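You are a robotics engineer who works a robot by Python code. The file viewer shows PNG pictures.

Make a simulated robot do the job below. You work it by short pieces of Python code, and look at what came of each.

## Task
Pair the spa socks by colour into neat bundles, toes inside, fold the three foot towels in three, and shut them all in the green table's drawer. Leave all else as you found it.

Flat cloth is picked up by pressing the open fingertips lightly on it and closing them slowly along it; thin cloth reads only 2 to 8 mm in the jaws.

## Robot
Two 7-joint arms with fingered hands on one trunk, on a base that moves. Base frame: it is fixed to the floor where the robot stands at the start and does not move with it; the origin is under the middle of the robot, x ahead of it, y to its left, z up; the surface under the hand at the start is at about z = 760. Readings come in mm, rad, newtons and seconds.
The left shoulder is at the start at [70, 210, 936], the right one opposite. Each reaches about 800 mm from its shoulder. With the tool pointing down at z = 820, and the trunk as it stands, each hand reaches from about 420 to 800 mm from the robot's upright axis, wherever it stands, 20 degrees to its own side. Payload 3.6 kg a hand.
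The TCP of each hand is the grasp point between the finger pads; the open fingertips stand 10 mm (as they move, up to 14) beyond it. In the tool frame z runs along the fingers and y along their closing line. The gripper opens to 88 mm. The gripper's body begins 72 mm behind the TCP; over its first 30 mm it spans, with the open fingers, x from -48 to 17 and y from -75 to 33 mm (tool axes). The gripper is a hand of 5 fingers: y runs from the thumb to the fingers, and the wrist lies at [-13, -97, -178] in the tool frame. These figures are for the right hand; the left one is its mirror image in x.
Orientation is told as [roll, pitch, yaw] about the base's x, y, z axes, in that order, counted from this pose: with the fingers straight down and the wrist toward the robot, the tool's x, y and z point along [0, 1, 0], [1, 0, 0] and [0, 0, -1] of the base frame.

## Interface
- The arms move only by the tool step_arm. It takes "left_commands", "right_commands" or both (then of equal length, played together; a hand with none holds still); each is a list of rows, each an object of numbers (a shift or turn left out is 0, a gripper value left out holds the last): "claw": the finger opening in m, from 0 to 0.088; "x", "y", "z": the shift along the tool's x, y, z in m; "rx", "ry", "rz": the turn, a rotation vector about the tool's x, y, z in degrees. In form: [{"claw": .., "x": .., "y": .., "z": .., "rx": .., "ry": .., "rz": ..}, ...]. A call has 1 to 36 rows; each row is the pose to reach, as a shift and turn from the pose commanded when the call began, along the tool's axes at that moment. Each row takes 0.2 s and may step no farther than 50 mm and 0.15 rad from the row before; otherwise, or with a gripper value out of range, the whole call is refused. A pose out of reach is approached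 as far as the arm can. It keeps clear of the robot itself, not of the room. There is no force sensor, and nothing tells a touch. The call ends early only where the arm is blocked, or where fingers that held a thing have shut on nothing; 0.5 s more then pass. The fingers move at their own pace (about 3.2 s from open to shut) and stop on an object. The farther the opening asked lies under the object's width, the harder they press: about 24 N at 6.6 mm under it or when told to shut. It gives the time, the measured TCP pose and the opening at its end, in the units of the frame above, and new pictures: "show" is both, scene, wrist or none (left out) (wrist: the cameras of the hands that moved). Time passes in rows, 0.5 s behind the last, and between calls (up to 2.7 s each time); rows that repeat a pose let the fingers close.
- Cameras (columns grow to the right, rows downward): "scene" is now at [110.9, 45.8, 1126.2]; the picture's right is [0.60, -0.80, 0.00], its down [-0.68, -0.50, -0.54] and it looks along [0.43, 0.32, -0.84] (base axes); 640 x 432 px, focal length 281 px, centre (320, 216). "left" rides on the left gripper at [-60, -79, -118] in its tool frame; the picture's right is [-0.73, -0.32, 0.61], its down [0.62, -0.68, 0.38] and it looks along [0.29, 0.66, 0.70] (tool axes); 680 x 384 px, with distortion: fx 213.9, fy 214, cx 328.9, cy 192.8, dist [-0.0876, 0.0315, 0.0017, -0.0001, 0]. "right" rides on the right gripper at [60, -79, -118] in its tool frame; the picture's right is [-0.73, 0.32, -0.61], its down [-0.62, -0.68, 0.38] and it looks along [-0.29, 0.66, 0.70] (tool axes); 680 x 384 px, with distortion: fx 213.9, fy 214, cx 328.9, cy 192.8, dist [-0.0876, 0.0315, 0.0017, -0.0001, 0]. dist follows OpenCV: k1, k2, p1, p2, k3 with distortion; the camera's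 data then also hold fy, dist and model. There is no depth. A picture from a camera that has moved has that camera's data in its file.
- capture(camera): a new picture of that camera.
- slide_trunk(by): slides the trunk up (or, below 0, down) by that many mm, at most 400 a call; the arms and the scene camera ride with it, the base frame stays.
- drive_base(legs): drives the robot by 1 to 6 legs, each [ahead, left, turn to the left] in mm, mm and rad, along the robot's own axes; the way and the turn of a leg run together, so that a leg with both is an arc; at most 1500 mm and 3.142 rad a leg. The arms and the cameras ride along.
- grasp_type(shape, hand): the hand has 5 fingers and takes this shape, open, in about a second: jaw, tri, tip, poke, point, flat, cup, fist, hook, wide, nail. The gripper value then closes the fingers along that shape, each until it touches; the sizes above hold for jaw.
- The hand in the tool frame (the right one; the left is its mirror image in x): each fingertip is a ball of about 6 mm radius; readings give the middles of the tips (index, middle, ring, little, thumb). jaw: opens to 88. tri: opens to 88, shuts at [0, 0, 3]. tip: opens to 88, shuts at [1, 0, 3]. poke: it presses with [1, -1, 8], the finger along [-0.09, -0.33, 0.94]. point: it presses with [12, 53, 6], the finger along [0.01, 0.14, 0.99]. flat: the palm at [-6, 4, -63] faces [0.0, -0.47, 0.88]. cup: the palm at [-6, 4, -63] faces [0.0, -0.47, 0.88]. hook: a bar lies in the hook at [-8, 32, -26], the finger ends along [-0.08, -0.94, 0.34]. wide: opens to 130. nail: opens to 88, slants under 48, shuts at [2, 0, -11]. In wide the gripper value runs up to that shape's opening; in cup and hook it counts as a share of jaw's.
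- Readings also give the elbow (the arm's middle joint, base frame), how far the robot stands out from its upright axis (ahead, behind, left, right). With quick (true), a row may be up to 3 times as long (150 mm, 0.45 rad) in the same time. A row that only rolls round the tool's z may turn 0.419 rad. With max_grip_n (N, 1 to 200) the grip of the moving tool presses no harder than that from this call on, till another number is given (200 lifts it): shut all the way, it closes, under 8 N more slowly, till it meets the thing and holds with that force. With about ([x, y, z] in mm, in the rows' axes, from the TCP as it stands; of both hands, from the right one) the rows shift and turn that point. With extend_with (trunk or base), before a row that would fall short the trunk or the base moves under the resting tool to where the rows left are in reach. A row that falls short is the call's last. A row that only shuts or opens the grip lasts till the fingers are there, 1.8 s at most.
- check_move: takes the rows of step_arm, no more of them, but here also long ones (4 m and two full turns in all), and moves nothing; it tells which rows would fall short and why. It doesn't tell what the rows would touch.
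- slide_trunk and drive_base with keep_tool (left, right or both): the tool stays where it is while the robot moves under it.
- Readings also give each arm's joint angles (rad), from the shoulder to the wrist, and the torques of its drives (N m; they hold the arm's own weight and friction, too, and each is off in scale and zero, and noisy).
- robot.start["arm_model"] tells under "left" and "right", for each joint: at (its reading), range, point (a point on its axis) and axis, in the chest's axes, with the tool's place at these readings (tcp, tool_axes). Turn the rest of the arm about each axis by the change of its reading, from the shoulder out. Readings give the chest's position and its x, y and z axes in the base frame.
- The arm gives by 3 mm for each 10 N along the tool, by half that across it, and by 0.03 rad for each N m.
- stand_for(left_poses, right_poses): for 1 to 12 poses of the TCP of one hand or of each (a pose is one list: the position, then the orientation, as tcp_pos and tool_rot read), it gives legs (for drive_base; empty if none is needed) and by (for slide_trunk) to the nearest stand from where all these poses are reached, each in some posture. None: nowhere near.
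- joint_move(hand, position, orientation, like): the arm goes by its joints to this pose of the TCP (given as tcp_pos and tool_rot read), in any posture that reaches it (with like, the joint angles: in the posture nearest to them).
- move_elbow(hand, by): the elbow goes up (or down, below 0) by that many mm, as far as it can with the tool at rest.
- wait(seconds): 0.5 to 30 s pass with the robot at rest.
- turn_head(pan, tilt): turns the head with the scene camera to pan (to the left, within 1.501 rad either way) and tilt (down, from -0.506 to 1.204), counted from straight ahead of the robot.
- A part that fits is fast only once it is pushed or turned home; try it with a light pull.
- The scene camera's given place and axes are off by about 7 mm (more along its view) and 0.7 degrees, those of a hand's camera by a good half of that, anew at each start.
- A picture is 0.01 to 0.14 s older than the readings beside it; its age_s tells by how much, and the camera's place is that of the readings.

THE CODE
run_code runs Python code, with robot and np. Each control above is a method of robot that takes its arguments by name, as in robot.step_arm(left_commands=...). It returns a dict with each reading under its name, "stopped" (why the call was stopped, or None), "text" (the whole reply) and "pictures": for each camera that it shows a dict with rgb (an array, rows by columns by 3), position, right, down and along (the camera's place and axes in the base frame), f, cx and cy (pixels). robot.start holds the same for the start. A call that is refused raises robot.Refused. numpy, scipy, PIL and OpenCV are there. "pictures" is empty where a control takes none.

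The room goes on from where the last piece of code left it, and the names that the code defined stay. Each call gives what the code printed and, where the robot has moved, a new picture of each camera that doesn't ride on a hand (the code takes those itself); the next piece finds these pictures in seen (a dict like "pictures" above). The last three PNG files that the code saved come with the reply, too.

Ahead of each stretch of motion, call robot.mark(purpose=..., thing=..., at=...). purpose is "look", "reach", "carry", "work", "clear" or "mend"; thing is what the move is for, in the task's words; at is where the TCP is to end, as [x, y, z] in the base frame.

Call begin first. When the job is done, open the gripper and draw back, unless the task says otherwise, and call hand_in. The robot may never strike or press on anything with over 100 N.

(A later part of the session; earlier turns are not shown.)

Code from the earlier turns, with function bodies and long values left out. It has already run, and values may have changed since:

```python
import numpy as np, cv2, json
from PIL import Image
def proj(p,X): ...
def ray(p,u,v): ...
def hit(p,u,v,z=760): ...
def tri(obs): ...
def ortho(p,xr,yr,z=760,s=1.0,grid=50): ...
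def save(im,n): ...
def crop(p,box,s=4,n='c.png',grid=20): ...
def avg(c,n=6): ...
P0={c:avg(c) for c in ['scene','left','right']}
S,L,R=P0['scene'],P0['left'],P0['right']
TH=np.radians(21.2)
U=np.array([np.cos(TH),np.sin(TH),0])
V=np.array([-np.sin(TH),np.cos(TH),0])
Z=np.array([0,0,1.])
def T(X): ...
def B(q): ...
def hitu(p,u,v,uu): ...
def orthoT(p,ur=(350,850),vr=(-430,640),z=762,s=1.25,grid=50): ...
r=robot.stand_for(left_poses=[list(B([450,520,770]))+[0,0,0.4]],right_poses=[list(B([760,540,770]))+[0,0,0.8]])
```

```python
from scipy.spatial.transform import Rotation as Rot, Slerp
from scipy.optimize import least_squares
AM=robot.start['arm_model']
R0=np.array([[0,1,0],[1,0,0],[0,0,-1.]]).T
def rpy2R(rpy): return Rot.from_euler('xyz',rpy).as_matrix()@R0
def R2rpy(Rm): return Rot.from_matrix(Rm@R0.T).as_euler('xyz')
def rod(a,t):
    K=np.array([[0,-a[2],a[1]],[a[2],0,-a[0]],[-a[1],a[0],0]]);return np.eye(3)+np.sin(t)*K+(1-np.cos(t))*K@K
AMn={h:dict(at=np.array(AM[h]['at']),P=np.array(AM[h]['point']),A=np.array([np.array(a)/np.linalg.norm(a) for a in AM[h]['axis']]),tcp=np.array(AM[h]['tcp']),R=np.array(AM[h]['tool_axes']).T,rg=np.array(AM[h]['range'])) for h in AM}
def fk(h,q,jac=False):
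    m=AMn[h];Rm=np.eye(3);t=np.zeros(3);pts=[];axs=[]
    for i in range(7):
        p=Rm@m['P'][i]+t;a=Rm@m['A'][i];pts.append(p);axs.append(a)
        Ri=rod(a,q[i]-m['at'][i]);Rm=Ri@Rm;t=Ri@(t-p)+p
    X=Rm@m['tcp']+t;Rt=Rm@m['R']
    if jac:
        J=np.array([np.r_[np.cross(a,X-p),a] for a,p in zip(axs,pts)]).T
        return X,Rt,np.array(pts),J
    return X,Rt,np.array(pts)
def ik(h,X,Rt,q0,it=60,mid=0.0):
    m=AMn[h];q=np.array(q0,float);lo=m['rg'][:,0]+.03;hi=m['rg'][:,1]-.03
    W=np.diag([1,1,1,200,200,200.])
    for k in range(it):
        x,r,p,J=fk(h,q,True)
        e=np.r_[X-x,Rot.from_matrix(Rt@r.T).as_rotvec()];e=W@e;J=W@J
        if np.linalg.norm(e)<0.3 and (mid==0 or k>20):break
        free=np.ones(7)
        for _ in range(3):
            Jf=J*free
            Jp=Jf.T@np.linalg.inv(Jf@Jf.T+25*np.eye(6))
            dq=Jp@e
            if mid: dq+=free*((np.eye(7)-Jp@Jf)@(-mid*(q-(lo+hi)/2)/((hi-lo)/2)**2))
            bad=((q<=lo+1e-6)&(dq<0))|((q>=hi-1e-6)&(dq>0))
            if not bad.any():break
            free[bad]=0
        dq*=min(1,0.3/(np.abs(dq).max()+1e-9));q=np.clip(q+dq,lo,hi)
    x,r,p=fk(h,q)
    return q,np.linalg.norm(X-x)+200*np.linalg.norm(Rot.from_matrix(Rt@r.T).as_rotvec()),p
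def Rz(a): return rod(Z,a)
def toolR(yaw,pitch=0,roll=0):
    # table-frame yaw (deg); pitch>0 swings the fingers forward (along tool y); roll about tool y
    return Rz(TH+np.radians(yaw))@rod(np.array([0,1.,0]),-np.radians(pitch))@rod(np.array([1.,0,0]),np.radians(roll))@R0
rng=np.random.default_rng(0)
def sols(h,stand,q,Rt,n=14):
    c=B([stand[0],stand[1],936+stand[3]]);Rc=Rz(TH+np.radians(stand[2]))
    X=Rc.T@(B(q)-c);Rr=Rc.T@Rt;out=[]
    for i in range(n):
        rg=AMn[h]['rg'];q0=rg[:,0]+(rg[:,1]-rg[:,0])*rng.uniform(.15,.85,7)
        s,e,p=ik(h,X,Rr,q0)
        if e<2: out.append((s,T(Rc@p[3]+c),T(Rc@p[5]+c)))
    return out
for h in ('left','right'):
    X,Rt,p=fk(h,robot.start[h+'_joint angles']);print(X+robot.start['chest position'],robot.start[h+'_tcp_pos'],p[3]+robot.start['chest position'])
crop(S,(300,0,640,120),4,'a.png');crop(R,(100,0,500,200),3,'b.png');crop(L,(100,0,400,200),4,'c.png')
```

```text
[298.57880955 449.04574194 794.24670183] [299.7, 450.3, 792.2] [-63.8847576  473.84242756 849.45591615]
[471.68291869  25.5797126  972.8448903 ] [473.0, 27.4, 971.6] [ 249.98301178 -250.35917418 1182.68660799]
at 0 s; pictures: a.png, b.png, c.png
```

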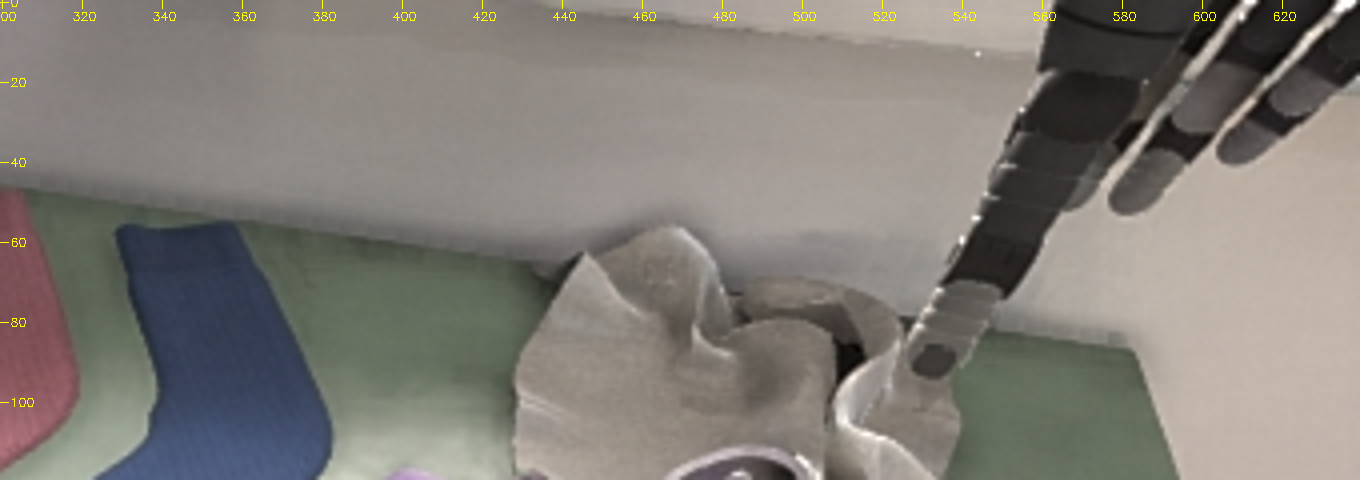

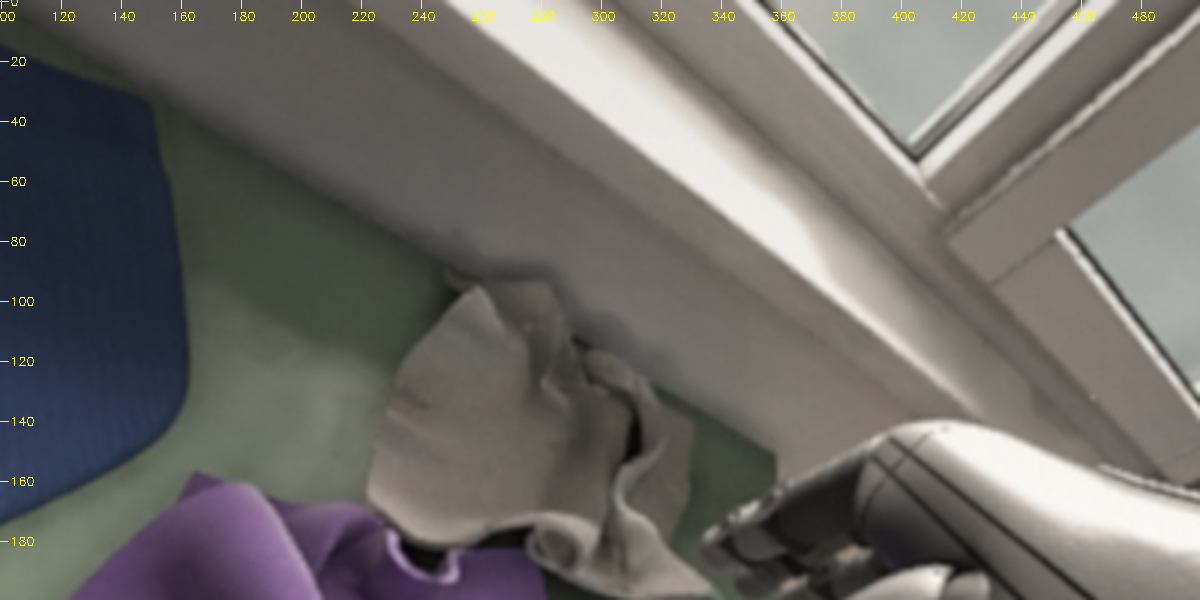

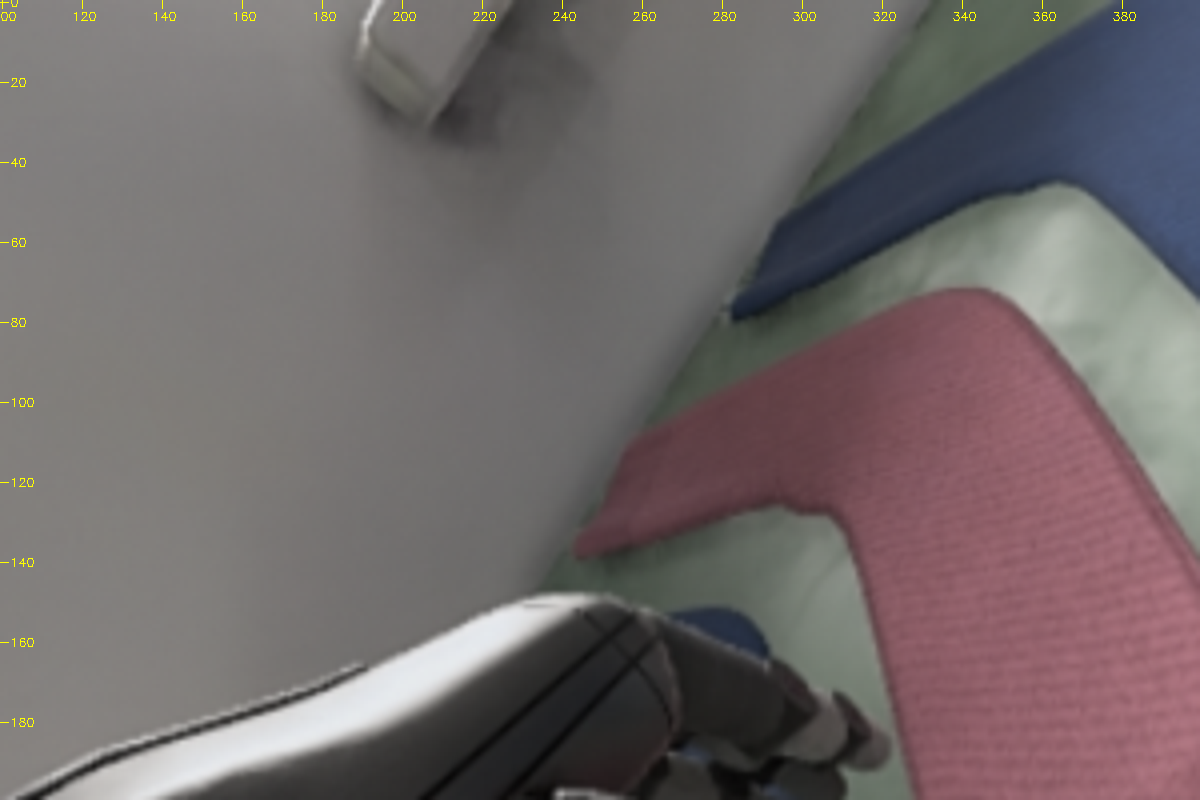

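```python
def plane2(p,u,v):
    d=ray(p,u,v);o=p['position'];return np.array([o@U,o[2]]),np.array([d@U,d[2]])
def inter(a,b):
    (o1,d1),(o2,d2)=plane2(*a),plane2(*b);t=np.linalg.solve(np.array([d1,-d2]).T,o2-o1);return o1+t[0]*d1
print('sill lower front',inter((S,500,8.5),(L,207,29)),inter((R,260,33),(L,207,29)))
print('sill upper front',inter((R,280,25),(L,190,14)))
print('sill end',T(hitu(L,207,29,780)),T(hitu(L,190,14,780)))
for stand in [(150,100,45,0),(150,100,45,100),(170,120,50,100),(170,100,40,100),(180,130,45,150)]:
    print('stand',stand)
    for h,q,yw in [('left',(460,130,770),55),('left',(460,530,770),55),('left',(460,530,910),55),('right',(755,112,770),23),('right',(755,512,770),23),('right',(755,512,910),23)]:
        ss=sols(h,stand,q,toolR(yw),10)
        print(' ',h,q,len(ss),[list(s[1].astype(int)) for s in sorted(ss,key=lambda s:s[1][2])[::max(1,len(ss)//3)]])
```

```text
sill lower front [758.64932748 904.64958575] [759.97988709 904.63363546]
sill upper front [769.31006492 928.69152246]
sill end [780.  188.3 904.4] [780.  188.7 929.2]
stand (150, 100, 45, 0)
  left (460, 130, 770) 0 []
  left (460, 530, 770) 2 [[np.int64(136), np.int64(583), np.int64(1007)], [np.int64(178), np.int64(486), np.int64(1143)]]
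  left (460, 530, 910) 1 [[np.int64(112), np.int64(518), np.int64(1140)]]
  right (755, 112, 770) 7 [[np.int64(572), np.int64(-209), np.int64(900)], [np.int64(572), np.int64(-211), np.int64(913)], [np.int64(568), np.int64(-207), np.int64(998)], [np.int64(536), np.int64(-74), np.int64(1168)]]
  right (755, 512, 770) 5 [[np.int64(477), np.int64(265), np.int64(850)], [np.int64(598), np.int64(179), np.int64(943)], [np.int64(597), np.int64(179), np.int64(959)], [np.int64(587), np.int64(185), np.int64(991)], [np.int64(561), np.int64(202), np.int64(1025)]]
  right (755, 512, 910) 5 [[np.int64(569), np.int64(196), np.int64(1019)], [np.int64(568), np.int64(195), np.int64(1023)], [np.int64(567), np.int64(195), np.int64(1025)], [np.int64(468), np.int64(252), np.int64(1063)], [np.int64(534), np.int64(204), np.int64(1071)]]
stand (150, 100, 45, 100)
  left (460, 130, 770) 0 []
  left (460, 530, 770) 2 [[np.int64(149), np.int64(588), np.int64(1040)], [np.int64(168), np.int64(575), np.int64(1092)]]
  left (460, 530, 910) 3 [[np.int64(131), np.int64(577), np.int64(1133)], [np.int64(131), np.int64(574), np.int64(1142)], [np.int64(137), np.int64(541), np.int64(1202)]]
  right (755, 112, 770) 8 [[np.int64(535), np.int64(-187), np.int64(877)], [np.int64(579), np.int64(-204), np.int64(1023)], [np.int64(497), np.int64(267), np.int64(1064)], [np.int64(529), np.int64(220), np.int64(1150)]]
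  right (755, 512, 770) 7 [[np.int64(499), np.int64(229), np.int64(899)], [np.int64(487), np.int64(238), np.int64(901)], [np.int64(564), np.int64(190), np.int64(928)], [np.int64(590), np.int64(188), np.int64(1011)]]
  right (755, 512, 910) 4 [[np.int64(595), np.int64(181), np.int64(1055)], [np.int64(595), np.int64(180), np.int64(1066)], [np.int64(583), np.int64(183), np.int64(1108)], [np.int64(553), np.int64(200), np.int64(1145)]]
stand (170, 120, 50, 100)
  left (460, 130, 770) 0 []
  left (460, 530, 770) 3 [[np.int64(152), np.int64(599), np.int64(1033)], [np.int64(152), np.int64(599), np.int64(1034)], [np.int64(166), np.int64(591), np.int64(1073)]]
  left (460, 530, 910) 2 [[np.int64(136), np.int64(582), np.int64(1147)], [np.int64(142), np.int64(548), np.int64(1207)]]
  right (755, 112, 770) 8 [[np.int64(523), np.int64(-179), np.int64(872)], [np.int64(573), np.int64(-200), np.int64(1032)], [np.int64(598), np.int64(-155), np.int64(1129)], [np.int64(614), np.int64(-13), np.int64(1224)]]
  right (755, 512, 770) 5 [[np.int64(464), np.int64(274), np.int64(860)], [np.int64(461), np.int64(276), np.int64(862)], [np.int64(639), np.int64(171), np.int64(948)], [np.int64(639), np.int64(171), np.int64(950)], [np.int64(626), np.int64(209), np.int64(1087)]]
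  right (755, 512, 910) 3 [[np.int64(651), np.int64(170), np.int64(1074)], [np.int64(649), np.int64(170), np.int64(1085)], [np.int64(642), np.int64(172), np.int64(1112)]]
stand (170, 100, 40, 100)
  left (460, 130, 770) 0 []
  left (460, 530, 770) 4 [[np.int64(155), np.int64(605), np.int64(1032)], [np.int64(159), np.int64(604), np.int64(1043)], [np.int64(163), np.int64(602), np.int64(1055)], [np.int64(164), np.int64(601), np.int64(1059)]]
  left (460, 530, 910) 7 [[np.int64(138), np.int64(587), np.int64(1146)], [np.int64(139), np.int64(579), np.int64(1164)], [np.int64(144), np.int64(557), np.int64(1203)], [np.int64(144), np.int64(555), np.int64(1205)]]
  right (755, 112, 770) 9 [[np.int64(560), np.int64(-203), np.int64(893)], [np.int64(599), np.int64(-209), np.int64(1028)], [np.int64(615), np.int64(-100), np.int64(1184)]]
  right (755, 512, 770) 7 [[np.int64(521), np.int64(213), np.int64(913)], [np.int64(498), np.int64(228), np.int64(914)], [np.int64(495), np.int64(230), np.int64(915)], [np.int64(581), np.int64(184), np.int64(971)]]
  right (755, 512, 910) 2 [[np.int64(591), np.int64(181), np.int64(1065)], [np.int64(583), np.int64(183), np.int64(1099)]]
stand (180, 130, 45, 150)
  left (460, 130, 770) 0 []
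  left (460, 530, 770) 7 [[np.int64(171), np.int64(618), np.int64(1049)], [np.int64(172), np.int64(618), np.int64(1052)], [np.int64(178), np.int64(617), np.int64(1064)], [np.int64(231), np.int64(587), np.int64(1153)]]
  left (460, 530, 910) 3 [[np.int64(159), np.int64(612), np.int64(1170)], [np.int64(171), np.int64(582), np.int64(1231)], [np.int64(198), np.int64(519), np.int64(1296)]]
  right (755, 112, 770) 6 [[np.int64(566), np.int64(-203), np.int64(1012)], [np.int64(602), np.int64(-182), np.int64(1093)], [np.int64(610), np.int64(-172), np.int64(1111)]]
  right (755, 512, 770) 7 [[np.int64(469), np.int64(255), np.int64(898)], [np.int64(468), np.int64(256), np.int64(898)], [np.int64(621), np.int64(174), np.int64(964)], [np.int64(638), np.int64(192), np.int64(1054)]]
  right (755, 512, 910) 4 [[np.int64(652), np.int64(170), np.int64(1085)], [np.int64(652), np.int64(170), np.int64(1089)], [np.int64(649), np.int64(172), np.int64(1116)], [np.int64(638), np.int64(179), np.int64(1154)]]
at 0 s; pictures: none, as the robot has not moved
```

```python
from scipy.interpolate import PchipInterpolator
ST={'r':robot.start};CMD={};GR={'left':0.088,'right':0.088}
def meas(h,r=None):
    r=r or ST['r'];return np.array(r[h+'_tcp_pos'],float),rpy2R(r[h+'_tool_rot'])
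def sync(hs=('left','right')):
    for h in hs: CMD[h]=meas(h)
sync()
def upd(r):
    if 'left_tcp_pos' in r or 'right_tcp_pos' in r:
        d=dict(ST['r']);d.update(r);ST['r']=d
    if r.get('stopped'): print('STOPPED',r['stopped'])
    return r
def ypr(Rm):
    M=Rz(-TH)@Rm@R0.T; y,p,ro=Rot.from_matrix(M).as_euler('ZYX',degrees=True); return np.round([y,-p,ro],1)
def rep(hs=('left','right')):
    r=ST['r'];b=r['robot x, y, heading']
    print('t',r['t'],'base',T([b[0],b[1],r['chest position'][2]]).tolist(),round(np.degrees(b[2]-TH),1))
    for h in hs:
        X,Rm=meas(h);print(' ',h,T(X).tolist(),ypr(Rm).tolist(),'err',T(X-CMD[h][0]).tolist(),'grip',r[h+'_grip_width'],'elbow',T(r[h+'_elbow']).tolist());print('     q',r[h+'_joint angles'],'tau',r[h+'_joint torques'])
def W(u,v,z,yaw=None,pitch=0,roll=0,g=None,R=None):
    return (B([u,v,z]),R if R is not None else (None if yaw is None else toolR(yaw,pitch,roll)),g)
def plan(paths,step=35,rstep=0.11,n=None,ease=True):
    # paths: hand -> equally long lists of waypoints (X,R,g); one smooth curve through them
    K=len(next(iter(paths.values())));D={};seg=np.zeros(K)
    for h,w in paths.items():
        Xs=[CMD[h][0]];Rs=[CMD[h][1]];gs=[GR[h]]
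        for X,Rm,g in w: Xs.append(X);Rs.append(Rs[-1] if Rm is None else Rm);gs.append(gs[-1] if g is None else g)
        D[h]=(np.array(Xs),Rot.from_matrix(np.array(Rs)),np.array(gs))
        d=np.linalg.norm(np.diff(D[h][0],axis=0),axis=1)/step
        a=(D[h][1][1:]*D[h][1][:-1].inv()).magnitude()/rstep
        seg=np.maximum(seg,np.maximum(np.maximum(d,a),np.abs(np.diff(D[h][2]))/0.007))
    seg=np.maximum(seg,0.3);tk=np.r_[0,np.cumsum(seg)]
    N=n or max(1,int(np.ceil(tk[-1]))+(2 if ease and tk[-1]>1.5 else 0))
    while True:
        w=np.ones(N)
        if ease and N>=4: w[0]=w[-1]=0.35;w[1]=w[-2]=0.75
        ts=np.minimum(np.cumsum(w)/w.sum()*tk[-1],tk[-1]);out={};ok=True
        for h,(Xs,Rs,gs) in D.items():
            X=PchipInterpolator(tk,Xs)(ts);Rr=Slerp(tk,Rs)(ts);g=np.interp(ts,tk,gs)
            out[h]=[(X[i],Rr[i].as_matrix(),g[i]) for i in range(N)]
            pr=CMD[h]
            for e in out[h]:
                if np.linalg.norm(e[0]-pr[0])>48 or Rot.from_matrix(e[1]@pr[1].T).magnitude()>0.145: ok=False
                pr=e
        if ok: return out
        N+=1
def rows(h,seq):
    X0,Rr=CMD[h];o=[]
    for X,Rm,g in seq:
        d=Rr.T@(X-X0)/1000;rv=Rot.from_matrix(Rr.T@Rm).as_rotvec(degrees=True)
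        o.append(dict(x=float(d[0]),y=float(d[1]),z=float(d[2]),rx=float(rv[0]),ry=float(rv[1]),rz=float(rv[2]),claw=float(g)))
    return o
def chk(pl):
    N=len(next(iter(pl.values())));idx=np.unique(np.linspace(0,N-1,min(N,36)).round().astype(int))
    r=robot.check_move(**{h+'_commands':rows(h,[s[i] for i in idx]) for h,s in pl.items()})
    t='\n'.join(l for l in r['text'].split('\n') if 'fingertips' not in l)
    return t
def run(pl,check=True,**kw):
    N=len(next(iter(pl.values())))
    if check:
        t=chk(pl)
        if t.strip()!='every row is in reach': print('CHECK:',t); raise RuntimeError('not in reach')
    for i in range(0,N,36):
        r=upd(robot.step_arm(**{h+'_commands':rows(h,s[i:i+36]) for h,s in pl.items()},**kw))
        for h,s in pl.items():
            e=s[i:i+36][-1];CMD[h]=(e[0],e[1]);GR[h]=float(e[2])
        if r.get('stopped'):
            print(r['text'][:600]);sync(list(pl));raise RuntimeError('stopped')
    return r
def go(left=None,right=None,step=35,rstep=0.11,n=None,ease=True,check=True,**kw):
    p={h:w for h,w in (('left',left),('right',right)) if w}
    return run(plan(p,step,rstep,n,ease),check,**kw)
def mark(purpose,thing,q=None):
    robot.mark(purpose=purpose,thing=thing,at=[float(x) for x in (B(q) if q is not None else CMD['left'][0])])
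def base():
    b=ST['r']['robot x, y, heading'];q=T([b[0],b[1],0]);return q[0],q[1],np.degrees(b[2]-TH)
def big(p,n,s=2): save(np.array(Image.fromarray(p['rgb']).resize((int(p['rgb'].shape[1]*s),int(p['rgb'].shape[0]*s)),Image.BICUBIC)),n)
mark('look','room left of the green table')
r=upd(robot.turn_head(pan=1.5,tilt=0.6)); big(r['pictures']['scene'],'a.png'); rep()
```

```text
t 1.6 base [4.4, -1.7, 935.9] -21.4
  left [442.3, 311.6, 792.3] [-21.2, -0.1, -0.1] err [0.1, 0.2, 0.1] grip 87.7 elbow [111.7, 465.1, 849.0]
     q [-1.021, 0.934, 1.421, 2.344, 1.452, -1.368, 0.143] tau [-0.42, 5.88, 4.65, 0.36, -0.02, 0.49, 0.03]
  right [450.7, -145.4, 971.3] [-21.2, -0.1, -0.1] err [-0.2, 0.1, -0.3] grip 87.7 elbow [142.7, -323.5, 1183.0]
     q [2.55, 0.215, -1.998, 1.721, -1.278, 1.189, -1.765] tau [8.54, 3.82, 2.99, -3.43, -0.65, -0.09, 0.02]
at 2 s; pictures: scene, a.png
```

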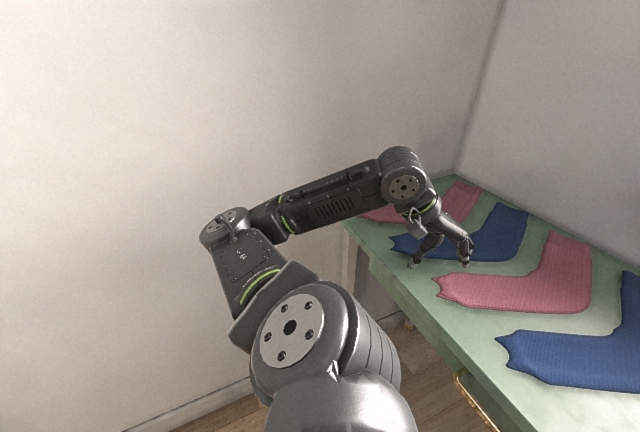

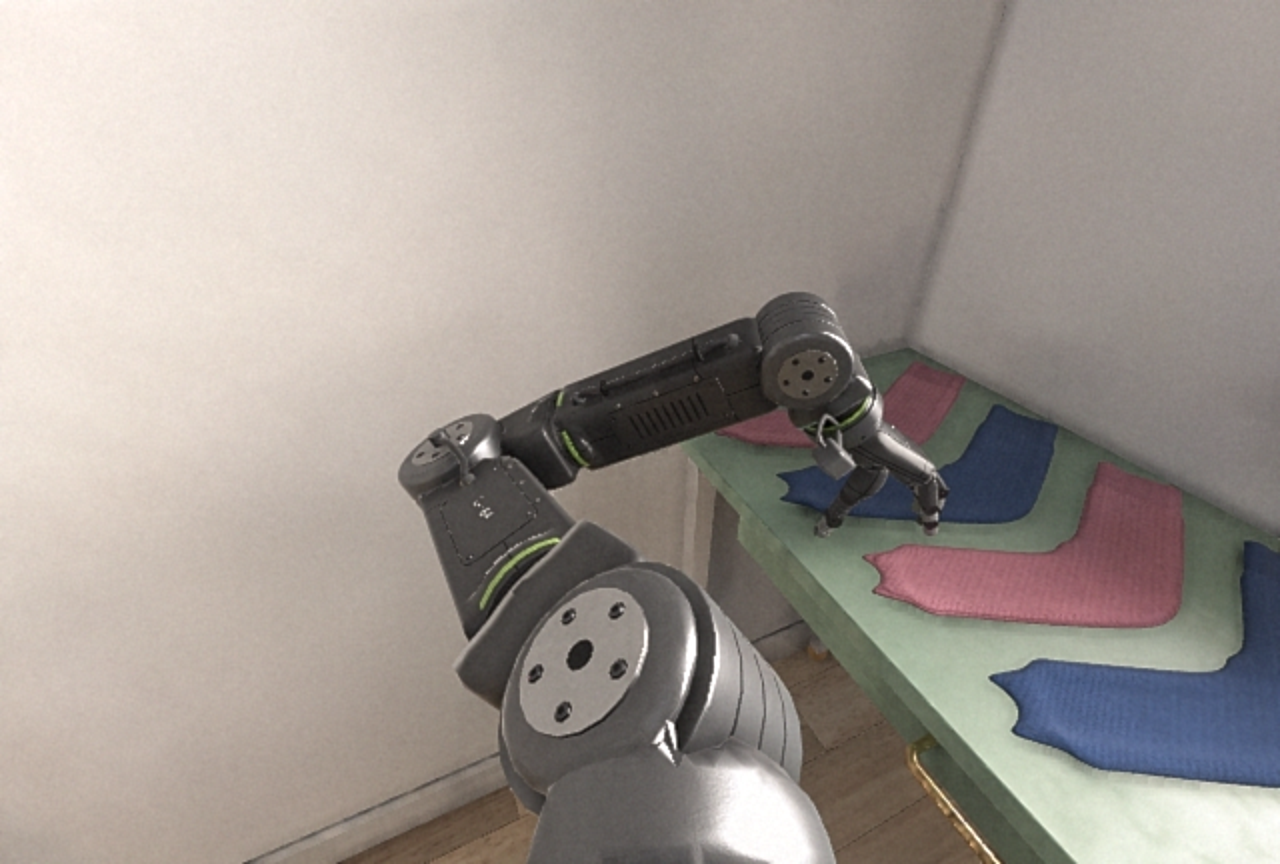

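```python
def asif(stand,w):
    X,Rm,g=w;c=B([stand[0],stand[1],936+stand[3]]);Rc=Rz(TH+np.radians(stand[2]))
    b=ST['r']['robot x, y, heading'];c0=np.array([b[0],b[1],ST['r']['chest position'][2]]);Rc0=Rz(b[2])
    M=Rc0@Rc.T
    return (M@(X-c)+c0,M@Rm,g)
def sim(stand,h,ws,q0=None,mid=0.05):
    c=B([stand[0],stand[1],936+stand[3]]);Rc=Rz(TH+np.radians(stand[2]));q=np.array(q0 if q0 is not None else ST['r'][h+'_joint angles'])
    for X,Rm,g in ws:
        q,e,p=ik(h,Rc.T@(X-c),Rc.T@Rm,q,it=80,mid=mid)
        print('   ',h,T(X).tolist(),'err %.1f'%e,'elbow',T(Rc@p[3]+c).round().tolist(),'wrist',T(Rc@p[5]+c).round().tolist(),np.round(q,2).tolist())
    return q
for stand,vs in [((130,-50,60,150),(0,134)),((130,80,60,150),(268,)),((130,-60,55,120),(-134,0,134)),((130,75,55,120),(268,))]:
  print(stand)
  for dv in vs:
    l=[W(470,258+dv,900,58),W(470,258+dv,770,58)];r_=[W(752,246+dv,900,23),W(752,246+dv,770,23)]
    print(dv,chk({'left':[asif(stand,w)[:2]+(0.06,) for w in l],'right':[asif(stand,w)[:2]+(0.06,) for w in r_]}))
    sim(stand,'left',l[1:]);sim(stand,'right',r_[1:])
```

```text
(130, -50, 60, 150)
0 left hand would fall short: row 1, 2 (row 1: joint 4 at its end (1 is at the shoulder); short by 541.0 mm and 0.035 rad; another posture of the arm reaches the last pose; with extend_with the robot looks for a place from which the rows are in reach)
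    left [470.0, 258.0, 770.0] err 281.8 elbow [-28.0, 406.0, 1186.0] wrist [212.0, 322.0, 1041.0] [-1.12, 2.54, 0.91, 2.24, 0.89, -0.62, 1.87]
    right [752.0, 246.0, 770.0] err 0.0 elbow [650.0, -43.0, 1115.0] wrist [668.0, 197.0, 948.0] [1.82, 0.93, -2.4, 1.62, -2.24, 0.88, -1.41]
134 left hand would fall short: row 1, 2 (row 1: joint 4 at its end (1 is at the shoulder); short by 477.0 mm and 0.035 rad; another posture of the arm reaches the last pose; with extend_with the robot looks for a place from which the rows are in reach)
    left [470.0, 392.0, 770.0] err 243.7 elbow [-30.0, 406.0, 1184.0] wrist [207.0, 357.0, 1018.0] [-1.12, 2.54, 0.8, 2.15, 0.53, -0.67, 2.12]
    right [752.0, 380.0, 770.0] err 0.0 elbow [596.0, 86.0, 1092.0] wrist [668.0, 331.0, 948.0] [1.67, 0.48, -2.38, 1.01, -1.82, 0.78, -1.64]
(130, 80, 60, 150)
268 left hand would fall short: row 1, 2 (row 1: joint 4 at its end (1 is at the shoulder); short by 477.0 mm and 0.035 rad; another posture of the arm reaches the last pose; with extend_with the robot looks for a place from which the rows are in reach)
    left [470.0, 526.0, 770.0] err 243.0 elbow [-30.0, 536.0, 1184.0] wrist [208.0, 489.0, 1018.0] [-1.12, 2.54, 0.8, 2.14, 0.53, -0.66, 2.11]
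    right [752.0, 514.0, 770.0] err 0.0 elbow [594.0, 220.0, 1090.0] wrist [668.0, 465.0, 948.0] [1.66, 0.47, -2.37, 0.99, -1.81, 0.78, -1.66]
(130, -60, 55, 120)
-134 left hand would fall short: row 1, 2 (row 1: joint 4 at its end (1 is at the shoulder); short by 570.0 mm and 0.035 rad; another posture of the arm reaches the last pose; with extend_with the robot looks for a place from which the rows are in reach)
    left [470.0, 124.0, 770.0] err 305.1 elbow [14.0, 406.0, 1159.0] wrist [228.0, 252.0, 1032.0] [-1.12, 2.54, 1.02, 2.41, 0.92, -0.74, 2.06]
    right [752.0, 112.0, 770.0] err 0.0 elbow [641.0, -201.0, 1073.0] wrist [668.0, 63.0, 948.0] [1.91, 1.28, -2.33, 1.92, -2.36, 0.99, -1.6]
0 left hand would fall short: row 1, 2 (row 1: joint 4 at its end (1 is at the shoulder); short by 500.0 mm and 0.035 rad; another posture of the arm reaches the last pose; with extend_with the robot looks for a place from which the rows are in reach)
    left [470.0, 258.0, 770.0] err 232.0 elbow [13.0, 407.0, 1157.0] wrist [252.0, 310.0, 1020.0] [-1.12, 2.54, 0.94, 2.21, 0.96, -0.7, 1.87]
    right [752.0, 246.0, 770.0] err 0.0 elbow [637.0, -48.0, 1106.0] wrist [668.0, 197.0, 948.0] [1.87, 0.76, -2.41, 1.54, -2.1, 0.86, -1.47]
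134 left hand would fall short: row 1, 2 (row 1: joint 1, 2 at its end (1 is at the shoulder); short by 116.0 mm and 0.017 rad; another posture of the arm reaches the last pose; with extend_with the robot looks for a place from which the rows are in reach)
    left [470.0, 392.0, 770.0] err 188.4 elbow [12.0, 408.0, 1155.0] wrist [264.0, 381.0, 1008.0] [-1.12, 2.54, 0.85, 1.98, 0.96, -0.61, 1.73]
    right [752.0, 380.0, 770.0] err 0.0 elbow [574.0, 79.0, 1064.0] wrist [668.0, 331.0, 948.0] [1.67, 0.3, -2.37, 0.84, -1.65, 0.8, -1.81]
(130, 75, 55, 120)
268 left hand would fall short: row 1, 2 (row 1: joint 1, 2 at its end (1 is at the shoulder); short by 116.0 mm and 0.017 rad; another posture of the arm reaches the last pose; with extend_with the robot looks for a place from which the rows are in reach)
    left [470.0, 526.0, 770.0] err 188.6 elbow [12.0, 543.0, 1155.0] wrist [264.0, 515.0, 1008.0] [-1.12, 2.54, 0.85, 1.98, 0.96, -0.61, 1.74]
    right [752.0, 514.0, 770.0] err 0.0 elbow [574.0, 213.0, 1065.0] wrist [668.0, 465.0, 948.0] [1.67, 0.31, -2.37, 0.85, -1.65, 0.8, -1.81]
at 2 s; pictures: scene
```

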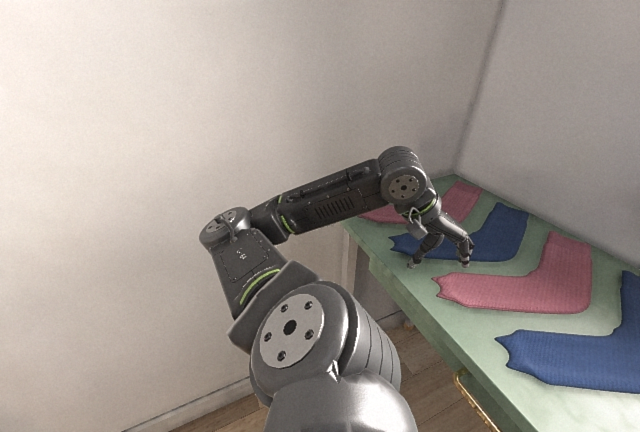

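```python
np.set_printoptions(suppress=True,linewidth=200)
def lst(h,stand,q,Rm,n=30):
    ss=sols(h,stand,q,Rm,n);rg=AMn[h]['rg'];print(h,stand,q,len(ss))
    for s in sorted(ss,key=lambda s:s[1][2])[::max(1,len(ss)//6)]:
        print('    ',np.round(s[0],2).tolist(),'elbow',s[1].round().tolist(),'margin %.2f'%np.minimum(s[0]-rg[:,0],rg[:,1]-s[0]).min())
for st,q in [((130,-50,60,150),(470,258,770)),((130,80,60,150),(470,526,770)),((130,80,60,150),(470,526,900)),((130,-150,55,150),(470,258,770))]:
    for yw in (58,30):
        print('yaw',yw,end=' ');lst('left',st,q,toolR(yw))
lst('right',(130,80,60,150),(752,514,770),toolR(23))
lst('right',(130,80,60,150),(450,535,770),toolR(60))
```

```text
yaw 58 left (130, -50, 60, 150) (470, 258, 770) 5
     [1.56, -0.14, -2.01, 1.63, -2.26, 1.33, -1.16] elbow [194.0, 339.0, 1072.0] margin 0.09
     [1.6, -0.16, -2.05, 1.63, 0.91, -1.29, 2.01] elbow [198.0, 335.0, 1084.0] margin 0.12
     [1.67, -0.2, -2.11, 1.63, 0.97, -1.23, 2.06] elbow [205.0, 328.0, 1101.0] margin 0.18
     [1.76, -0.26, -2.19, 1.63, -2.1, 1.13, -1.02] elbow [215.0, 313.0, 1125.0] margin 0.14
     [1.85, -0.33, -2.28, 1.64, 1.12, -1.03, 2.19] elbow [226.0, 295.0, 1148.0] margin 0.08
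yaw 30 left (130, -50, 60, 150) (470, 258, 770) 6
     [1.01, 0.09, -1.45, 1.73, -2.68, 1.37, -2.08] elbow [114.0, 342.0, 925.0] margin 0.04
     [1.01, 0.09, -1.45, 1.73, 0.47, -1.37, 1.06] elbow [114.0, 342.0, 925.0] margin 0.04
     [1.09, 0.1, -1.54, 1.73, 0.52, -1.33, 1.14] elbow [119.0, 352.0, 946.0] margin 0.09
     [1.24, 0.1, -1.68, 1.73, -2.54, 1.25, -1.87] elbow [128.0, 366.0, 982.0] margin 0.17
     [1.24, 0.1, -1.68, 1.73, 0.6, -1.25, 1.27] elbow [128.0, 366.0, 983.0] margin 0.17
     [1.67, -0.05, -2.11, 1.73, 0.81, -0.93, 1.68] elbow [172.0, 358.0, 1102.0] margin 0.35
yaw 58 left (130, 80, 60, 150) (470, 526, 770) 14
     [1.12, 0.11, -1.42, 1.42, 0.5, -1.38, 1.29] elbow [118.0, 489.0, 956.0] margin 0.03
     [1.22, 0.12, -1.55, 1.42, -2.55, 1.33, -1.76] elbow [121.0, 498.0, 980.0] margin 0.08
     [1.26, 0.12, -1.61, 1.42, 0.64, -1.3, 1.42] elbow [123.0, 502.0, 992.0] margin 0.11
     [1.36, 0.11, -1.74, 1.42, 0.72, -1.24, 1.5] elbow [129.0, 506.0, 1016.0] margin 0.17
     [1.45, 0.09, -1.87, 1.42, 0.81, -1.17, 1.58] elbow [137.0, 508.0, 1042.0] margin 0.24
     [1.6, 0.03, -2.07, 1.42, 0.94, -1.04, 1.7] elbow [152.0, 502.0, 1081.0] margin 0.37
     [1.87, -0.21, -2.49, 1.42, -1.92, 0.71, -1.22] elbow [199.0, 455.0, 1152.0] margin 0.08
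yaw 30 left (130, 80, 60, 150) (470, 526, 770) 18
     [0.48, -0.37, -0.3, 1.45, -0.09, -1.38, -0.15] elbow [164.0, 318.0, 848.0] margin 0.03
     [0.69, -0.01, -0.76, 1.45, 0.29, -1.33, 0.29] elbow [109.0, 415.0, 863.0] margin 0.08
     [1.05, 0.21, -1.3, 1.45, 0.64, -1.13, 0.71] elbow [87.0, 495.0, 941.0] margin 0.28
     [1.18, 0.23, -1.48, 1.45, 0.73, -1.05, 0.83] elbow [89.0, 510.0, 973.0] margin 0.37
     [1.26, 0.23, -1.59, 1.45, 0.79, -0.99, 0.9] elbow [92.0, 517.0, 992.0] margin 0.42
     [1.51, 0.18, -1.94, 1.45, 0.93, -0.79, 1.12] elbow [111.0, 523.0, 1059.0] margin 0.58
yaw 58 left (130, 80, 60, 150) (470, 526, 900) 12
     [1.61, 0.15, -1.64, 1.53, 0.97, -1.38, 1.43] elbow [124.0, 518.0, 1096.0] margin 0.03
     [1.62, 0.14, -1.65, 1.53, -2.16, 1.37, -1.71] elbow [124.0, 518.0, 1098.0] margin 0.04
     [1.66, 0.14, -1.7, 1.53, 1.02, -1.34, 1.46] elbow [125.0, 517.0, 1110.0] margin 0.07
     [1.73, 0.13, -1.8, 1.53, -2.06, 1.27, -1.64] elbow [127.0, 513.0, 1130.0] margin 0.14
     [1.97, 0.03, -2.1, 1.53, 1.31, -1.02, 1.61] elbow [142.0, 486.0, 1194.0] margin 0.40
     [2.0, 0.02, -2.13, 1.53, 1.34, -0.99, 1.62] elbow [144.0, 482.0, 1199.0] margin 0.42
yaw 30 left (130, 80, 60, 150) (470, 526, 900) 13
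     [1.25, 0.21, -1.18, 1.56, -2.32, 1.37, -2.44] elbow [99.0, 517.0, 1001.0] margin 0.04
     [1.26, 0.21, -1.2, 1.56, 0.83, -1.37, 0.71] elbow [98.0, 518.0, 1003.0] margin 0.05
     [1.27, 0.21, -1.21, 1.56, 0.84, -1.36, 0.71] elbow [98.0, 519.0, 1006.0] margin 0.05
     [1.37, 0.24, -1.34, 1.56, 0.93, -1.27, 0.79] elbow [93.0, 527.0, 1033.0] margin 0.14
     [1.47, 0.26, -1.47, 1.56, 1.01, -1.19, 0.85] elbow [91.0, 532.0, 1060.0] margin 0.23
     [1.8, 0.22, -1.89, 1.56, -1.9, 0.89, -2.13] elbow [98.0, 524.0, 1147.0] margin 0.53
     [2.24, -0.1, -2.52, 1.56, -1.37, 0.31, -2.06] elbow [153.0, 438.0, 1256.0] margin 0.05
yaw 58 left (130, -150, 55, 150) (470, 258, 770) 5
     [1.31, 0.2, -1.7, 1.59, -2.49, 1.38, -1.54] elbow [140.0, 287.0, 1004.0] margin 0.03
     [1.32, 0.2, -1.71, 1.59, -2.48, 1.37, -1.53] elbow [142.0, 288.0, 1008.0] margin 0.04
     [1.37, 0.19, -1.77, 1.59, 0.7, -1.34, 1.66] elbow [145.0, 289.0, 1021.0] margin 0.07
     [1.41, 0.18, -1.82, 1.59, 0.73, -1.31, 1.69] elbow [149.0, 290.0, 1031.0] margin 0.10
     [1.53, 0.14, -1.97, 1.59, -2.32, 1.22, -1.36] elbow [160.0, 287.0, 1064.0] margin 0.19
yaw 30 left (130, -150, 55, 150) (470, 258, 770) 14
     [0.72, 0.17, -0.92, 1.64, 0.35, -1.38, 0.55] elbow [98.0, 218.0, 867.0] margin 0.04
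     [0.74, 0.18, -0.95, 1.64, 0.37, -1.37, 0.58] elbow [97.0, 224.0, 872.0] margin 0.05
     [0.86, 0.25, -1.12, 1.64, 0.47, -1.31, 0.72] elbow [93.0, 251.0, 899.0] margin 0.11
     [0.92, 0.28, -1.2, 1.64, 0.51, -1.28, 0.78] elbow [92.0, 263.0, 913.0] margin 0.14
     [1.0, 0.31, -1.3, 1.64, -2.58, 1.23, -2.28] elbow [93.0, 276.0, 932.0] margin 0.18
     [1.15, 0.33, -1.49, 1.64, 0.65, -1.14, 0.99] elbow [97.0, 293.0, 968.0] margin 0.27
     [1.47, 0.29, -1.89, 1.64, 0.79, -0.93, 1.27] elbow [119.0, 307.0, 1048.0] margin 0.48
right (130, 80, 60, 150) (752, 514, 770) 19
     [0.83, 0.14, -0.03, 0.99, -0.23, -1.28, 0.6] elbow [507.0, 224.0, 903.0] margin 0.13
     [0.91, -0.14, 0.54, 0.99, -0.7, -1.14, 0.3] elbow [451.0, 270.0, 917.0] margin 0.26
     [0.97, -0.22, 0.74, 0.99, -0.85, -1.07, 0.22] elbow [437.0, 285.0, 931.0] margin 0.18
     [1.06, 0.53, -1.0, 0.99, 0.49, -1.22, 1.08] elbow [588.0, 183.0, 965.0] margin 0.19
     [1.47, 0.57, -1.9, 0.99, 1.03, -0.97, 1.38] elbow [607.0, 196.0, 1048.0] margin 0.44
     [1.69, -0.19, 2.47, 0.99, -2.5, -0.33, 0.34] elbow [464.0, 319.0, 1100.0] margin 0.10
     [1.71, 0.41, -2.53, 0.99, 1.46, -0.7, 1.5] elbow [585.0, 230.0, 1102.0] margin 0.03
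right (130, 80, 60, 150) (450, 535, 770) 11
     [1.04, 0.46, -1.33, 1.7, 0.5, -1.38, 1.22] elbow [569.0, 197.0, 947.0] margin 0.04
     [1.06, 0.46, -1.35, 1.7, 0.51, -1.37, 1.23] elbow [570.0, 198.0, 950.0] margin 0.04
     [1.17, 0.47, -1.5, 1.7, -2.56, 1.31, -1.81] elbow [579.0, 206.0, 977.0] margin 0.10
     [1.2, 0.48, -1.53, 1.7, 0.6, -1.3, 1.35] elbow [580.0, 208.0, 983.0] margin 0.11
     [1.32, 0.47, -1.69, 1.7, 0.66, -1.23, 1.45] elbow [584.0, 217.0, 1013.0] margin 0.18
     [1.33, 0.47, -1.7, 1.7, 0.66, -1.23, 1.45] elbow [584.0, 217.0, 1013.0] margin 0.18
     [1.38, 0.46, -1.77, 1.7, 0.69, -1.2, 1.49] elbow [585.0, 221.0, 1026.0] margin 0.22
     [1.59, 0.39, -2.05, 1.7, 0.8, -1.05, 1.67] elbow [576.0, 241.0, 1080.0] margin 0.36
     [1.71, 0.33, -2.21, 1.7, 0.85, -0.95, 1.78] elbow [562.0, 253.0, 1111.0] margin 0.36
     [1.9, 0.14, -2.5, 1.7, 0.93, -0.74, 2.01] elbow [518.0, 278.0, 1164.0] margin 0.07
     [1.92, 0.11, -2.53, 1.7, 0.93, -0.71, 2.04] elbow [512.0, 281.0, 1169.0] margin 0.03
at 2 s; pictures: none, as the robot has not moved
```

```python
def slide(by,**kw):
    r=upd(robot.slide_trunk(by=float(by),**kw));sync();return r
def drive(u,v,hd,**kw):
    b=ST['r']['robot x, y, heading'];d=B([u,v,0])[:2]-np.array(b[:2]);th=np.radians(hd)+TH-b[2]
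    d=Rz(-b[2])[:2,:2]@d
    if abs(th)>1e-4:
        M=np.array([[np.sin(th),-(1-np.cos(th))],[1-np.cos(th),np.sin(th)]])/th;d=np.linalg.solve(M,d)
    r=upd(robot.drive_base(legs=[[float(d[0]),float(d[1]),float(th)]],**kw));sync();return r
def jm(h,w,like):
    r=upd(robot.joint_move(hand=h,position=[float(x) for x in w[0]],orientation=[float(x) for x in R2rpy(w[1])],like=[float(x) for x in like]));CMD[h]=(w[0],w[1]);return r
SA=(130,-200,57,200)
mark('reach','blue sock',(467,127,930))
slide(200)
wr=asif(SA,W(640,30,1000,23,g=0.07))
go(right=[wr])
wl=asif(SA,W(467,127,920,58))
ql=sim(SA,'left',[W(467,127,920,58)],q0=[1.8,0,-2.1,1.7,1.1,-1.1,1.8])
jm('left',wl,ql)
rep()
```

```text
left [467.0, 127.0, 920.0] err 0.0 elbow [181.0, 205.0, 1208.0] wrist [405.0, 52.0, 1098.0] [1.84, -0.01, -1.94, 1.78, 1.12, -1.33, 1.93]
t 13.4 base [4.4, -1.7, 1135.0] -21.4
  left [392.5, -266.0, 919.3] [-20.5, -0.0, 0.0] err [-0.1, -0.2, -0.1] grip 87.7 elbow [406.2, 32.3, 1211.0]
     q [1.855, -0.019, -1.946, 1.777, 1.127, -1.316, 1.936] tau [11.91, 2.17, 5.13, -1.38, -0.4, -0.18, 0.07]
  right [331.1, -456.6, 1000.5] [-55.3, -0.3, 0.1] err [-1.4, -1.8, 0.7] grip 69.2 elbow [9.0, -502.2, 1260.0]
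     q [2.512, 1.035, -2.515, 2.208, -1.934, 1.286, -1.433] tau [7.42, -7.92, 4.57, -1.22, -0.7, 0.06, 0.01]
at 13 s; pictures: scene
```

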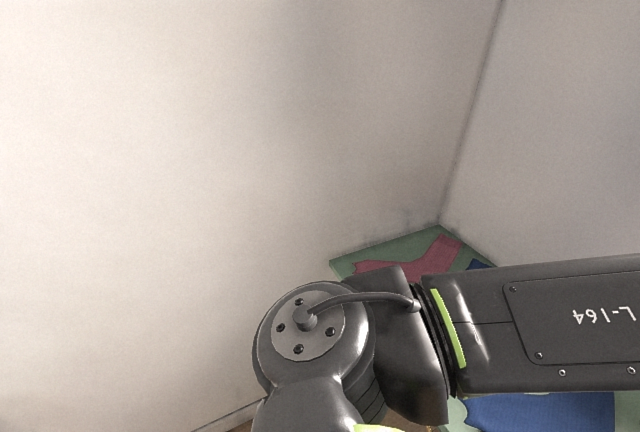

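```python
mark('reach','blue sock',(467,127,920))
drive(130,-200,57)
r=upd(robot.turn_head(pan=-0.3,tilt=0.8));rep()
S=avg('scene',4);big(S,'a.png');save(orthoT(S,z=765),'b.png')
```

```text
t 19.5 base [125.6, -198.0, 1135.0] 57.8
  left [463.0, 137.5, 919.3] [58.4, -0.0, 0.0] err [0.4, 0.2, -0.3] grip 87.7 elbow [173.1, 208.5, 1211.0]
     q [1.855, -0.019, -1.946, 1.777, 1.127, -1.316, 1.936] tau [11.54, 1.53, 5.04, -1.56, -0.38, -0.14, 0.02]
  right [638.3, 40.3, 1000.2] [23.6, -0.0, 0.3] err [0.4, 0.1, -0.4] grip 69.2 elbow [622.0, -285.2, 1259.0]
     q [2.513, 1.038, -2.517, 2.213, -1.944, 1.286, -1.426] tau [7.45, -7.51, 4.6, -1.22, -0.69, 0.06, 0.01]
at 19 s; pictures: scene, a.png, b.png
```

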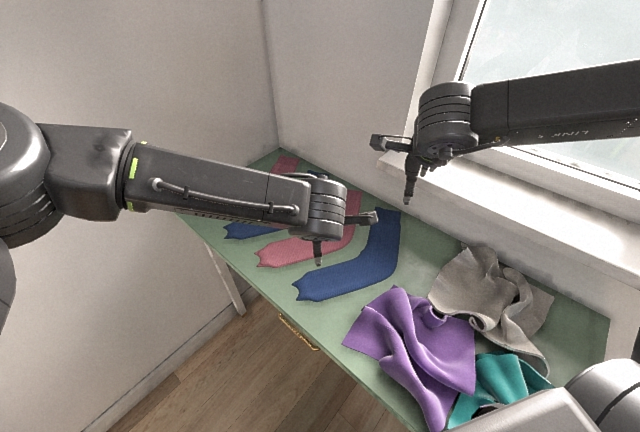

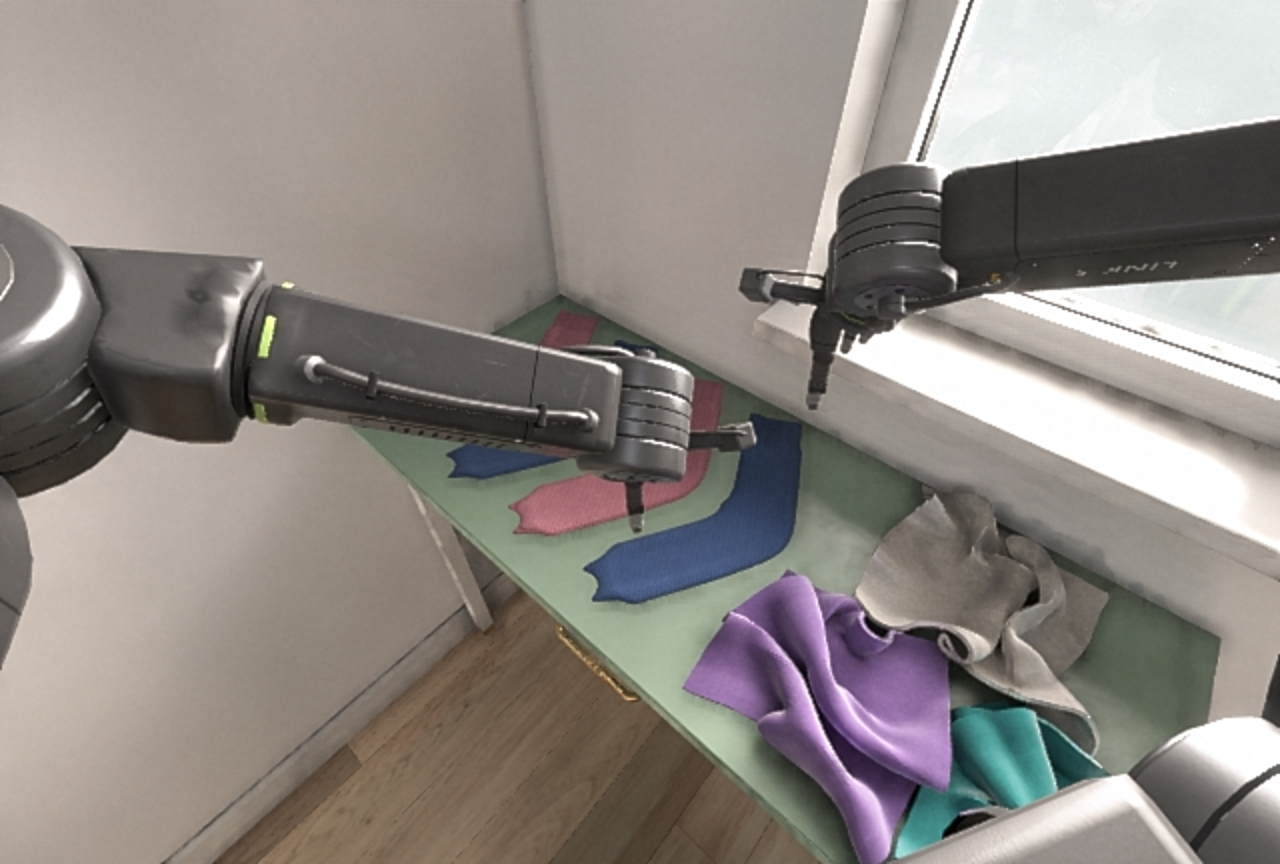

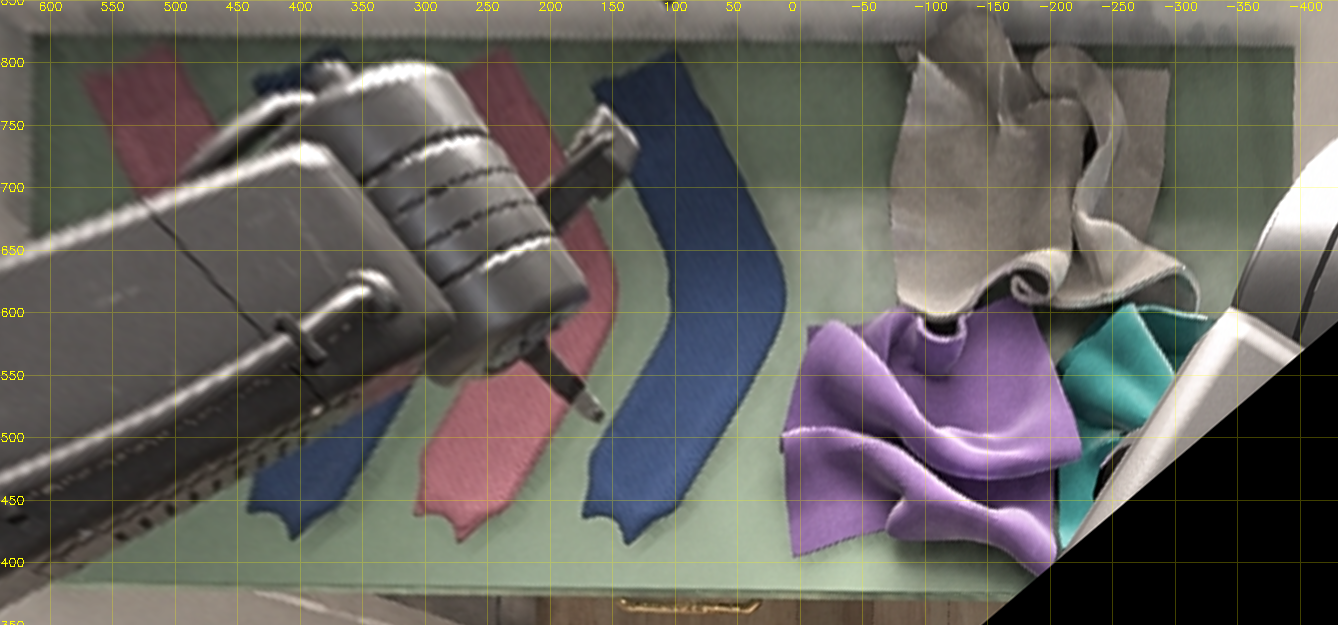

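```python
L=avg('left',4);R=avg('right',4);big(L,'a.png');big(R,'b.png')
print(tri([(S,378,168.5),(P0['left'],207,29)]),T(tri([(S,378,168.5),(P0['left'],207,29)])[0]))
print(T(tri([(S,377,161),(P0['left'],190,14)])[0]))
save(np.hstack([orthoT(L,(380,840),(-50,330),s=1.8,z=765),orthoT(R,(380,840),(-50,330),s=1.8,z=765)]),'c.png')
```

```text
(array([661.92599208, 453.59631895, 900.46210026]), array([5.9, 5.9])) [781.2 183.5 900.5]
[774.1 186.2 925.6]
at 19 s; pictures: a.png, b.png, c.png
```

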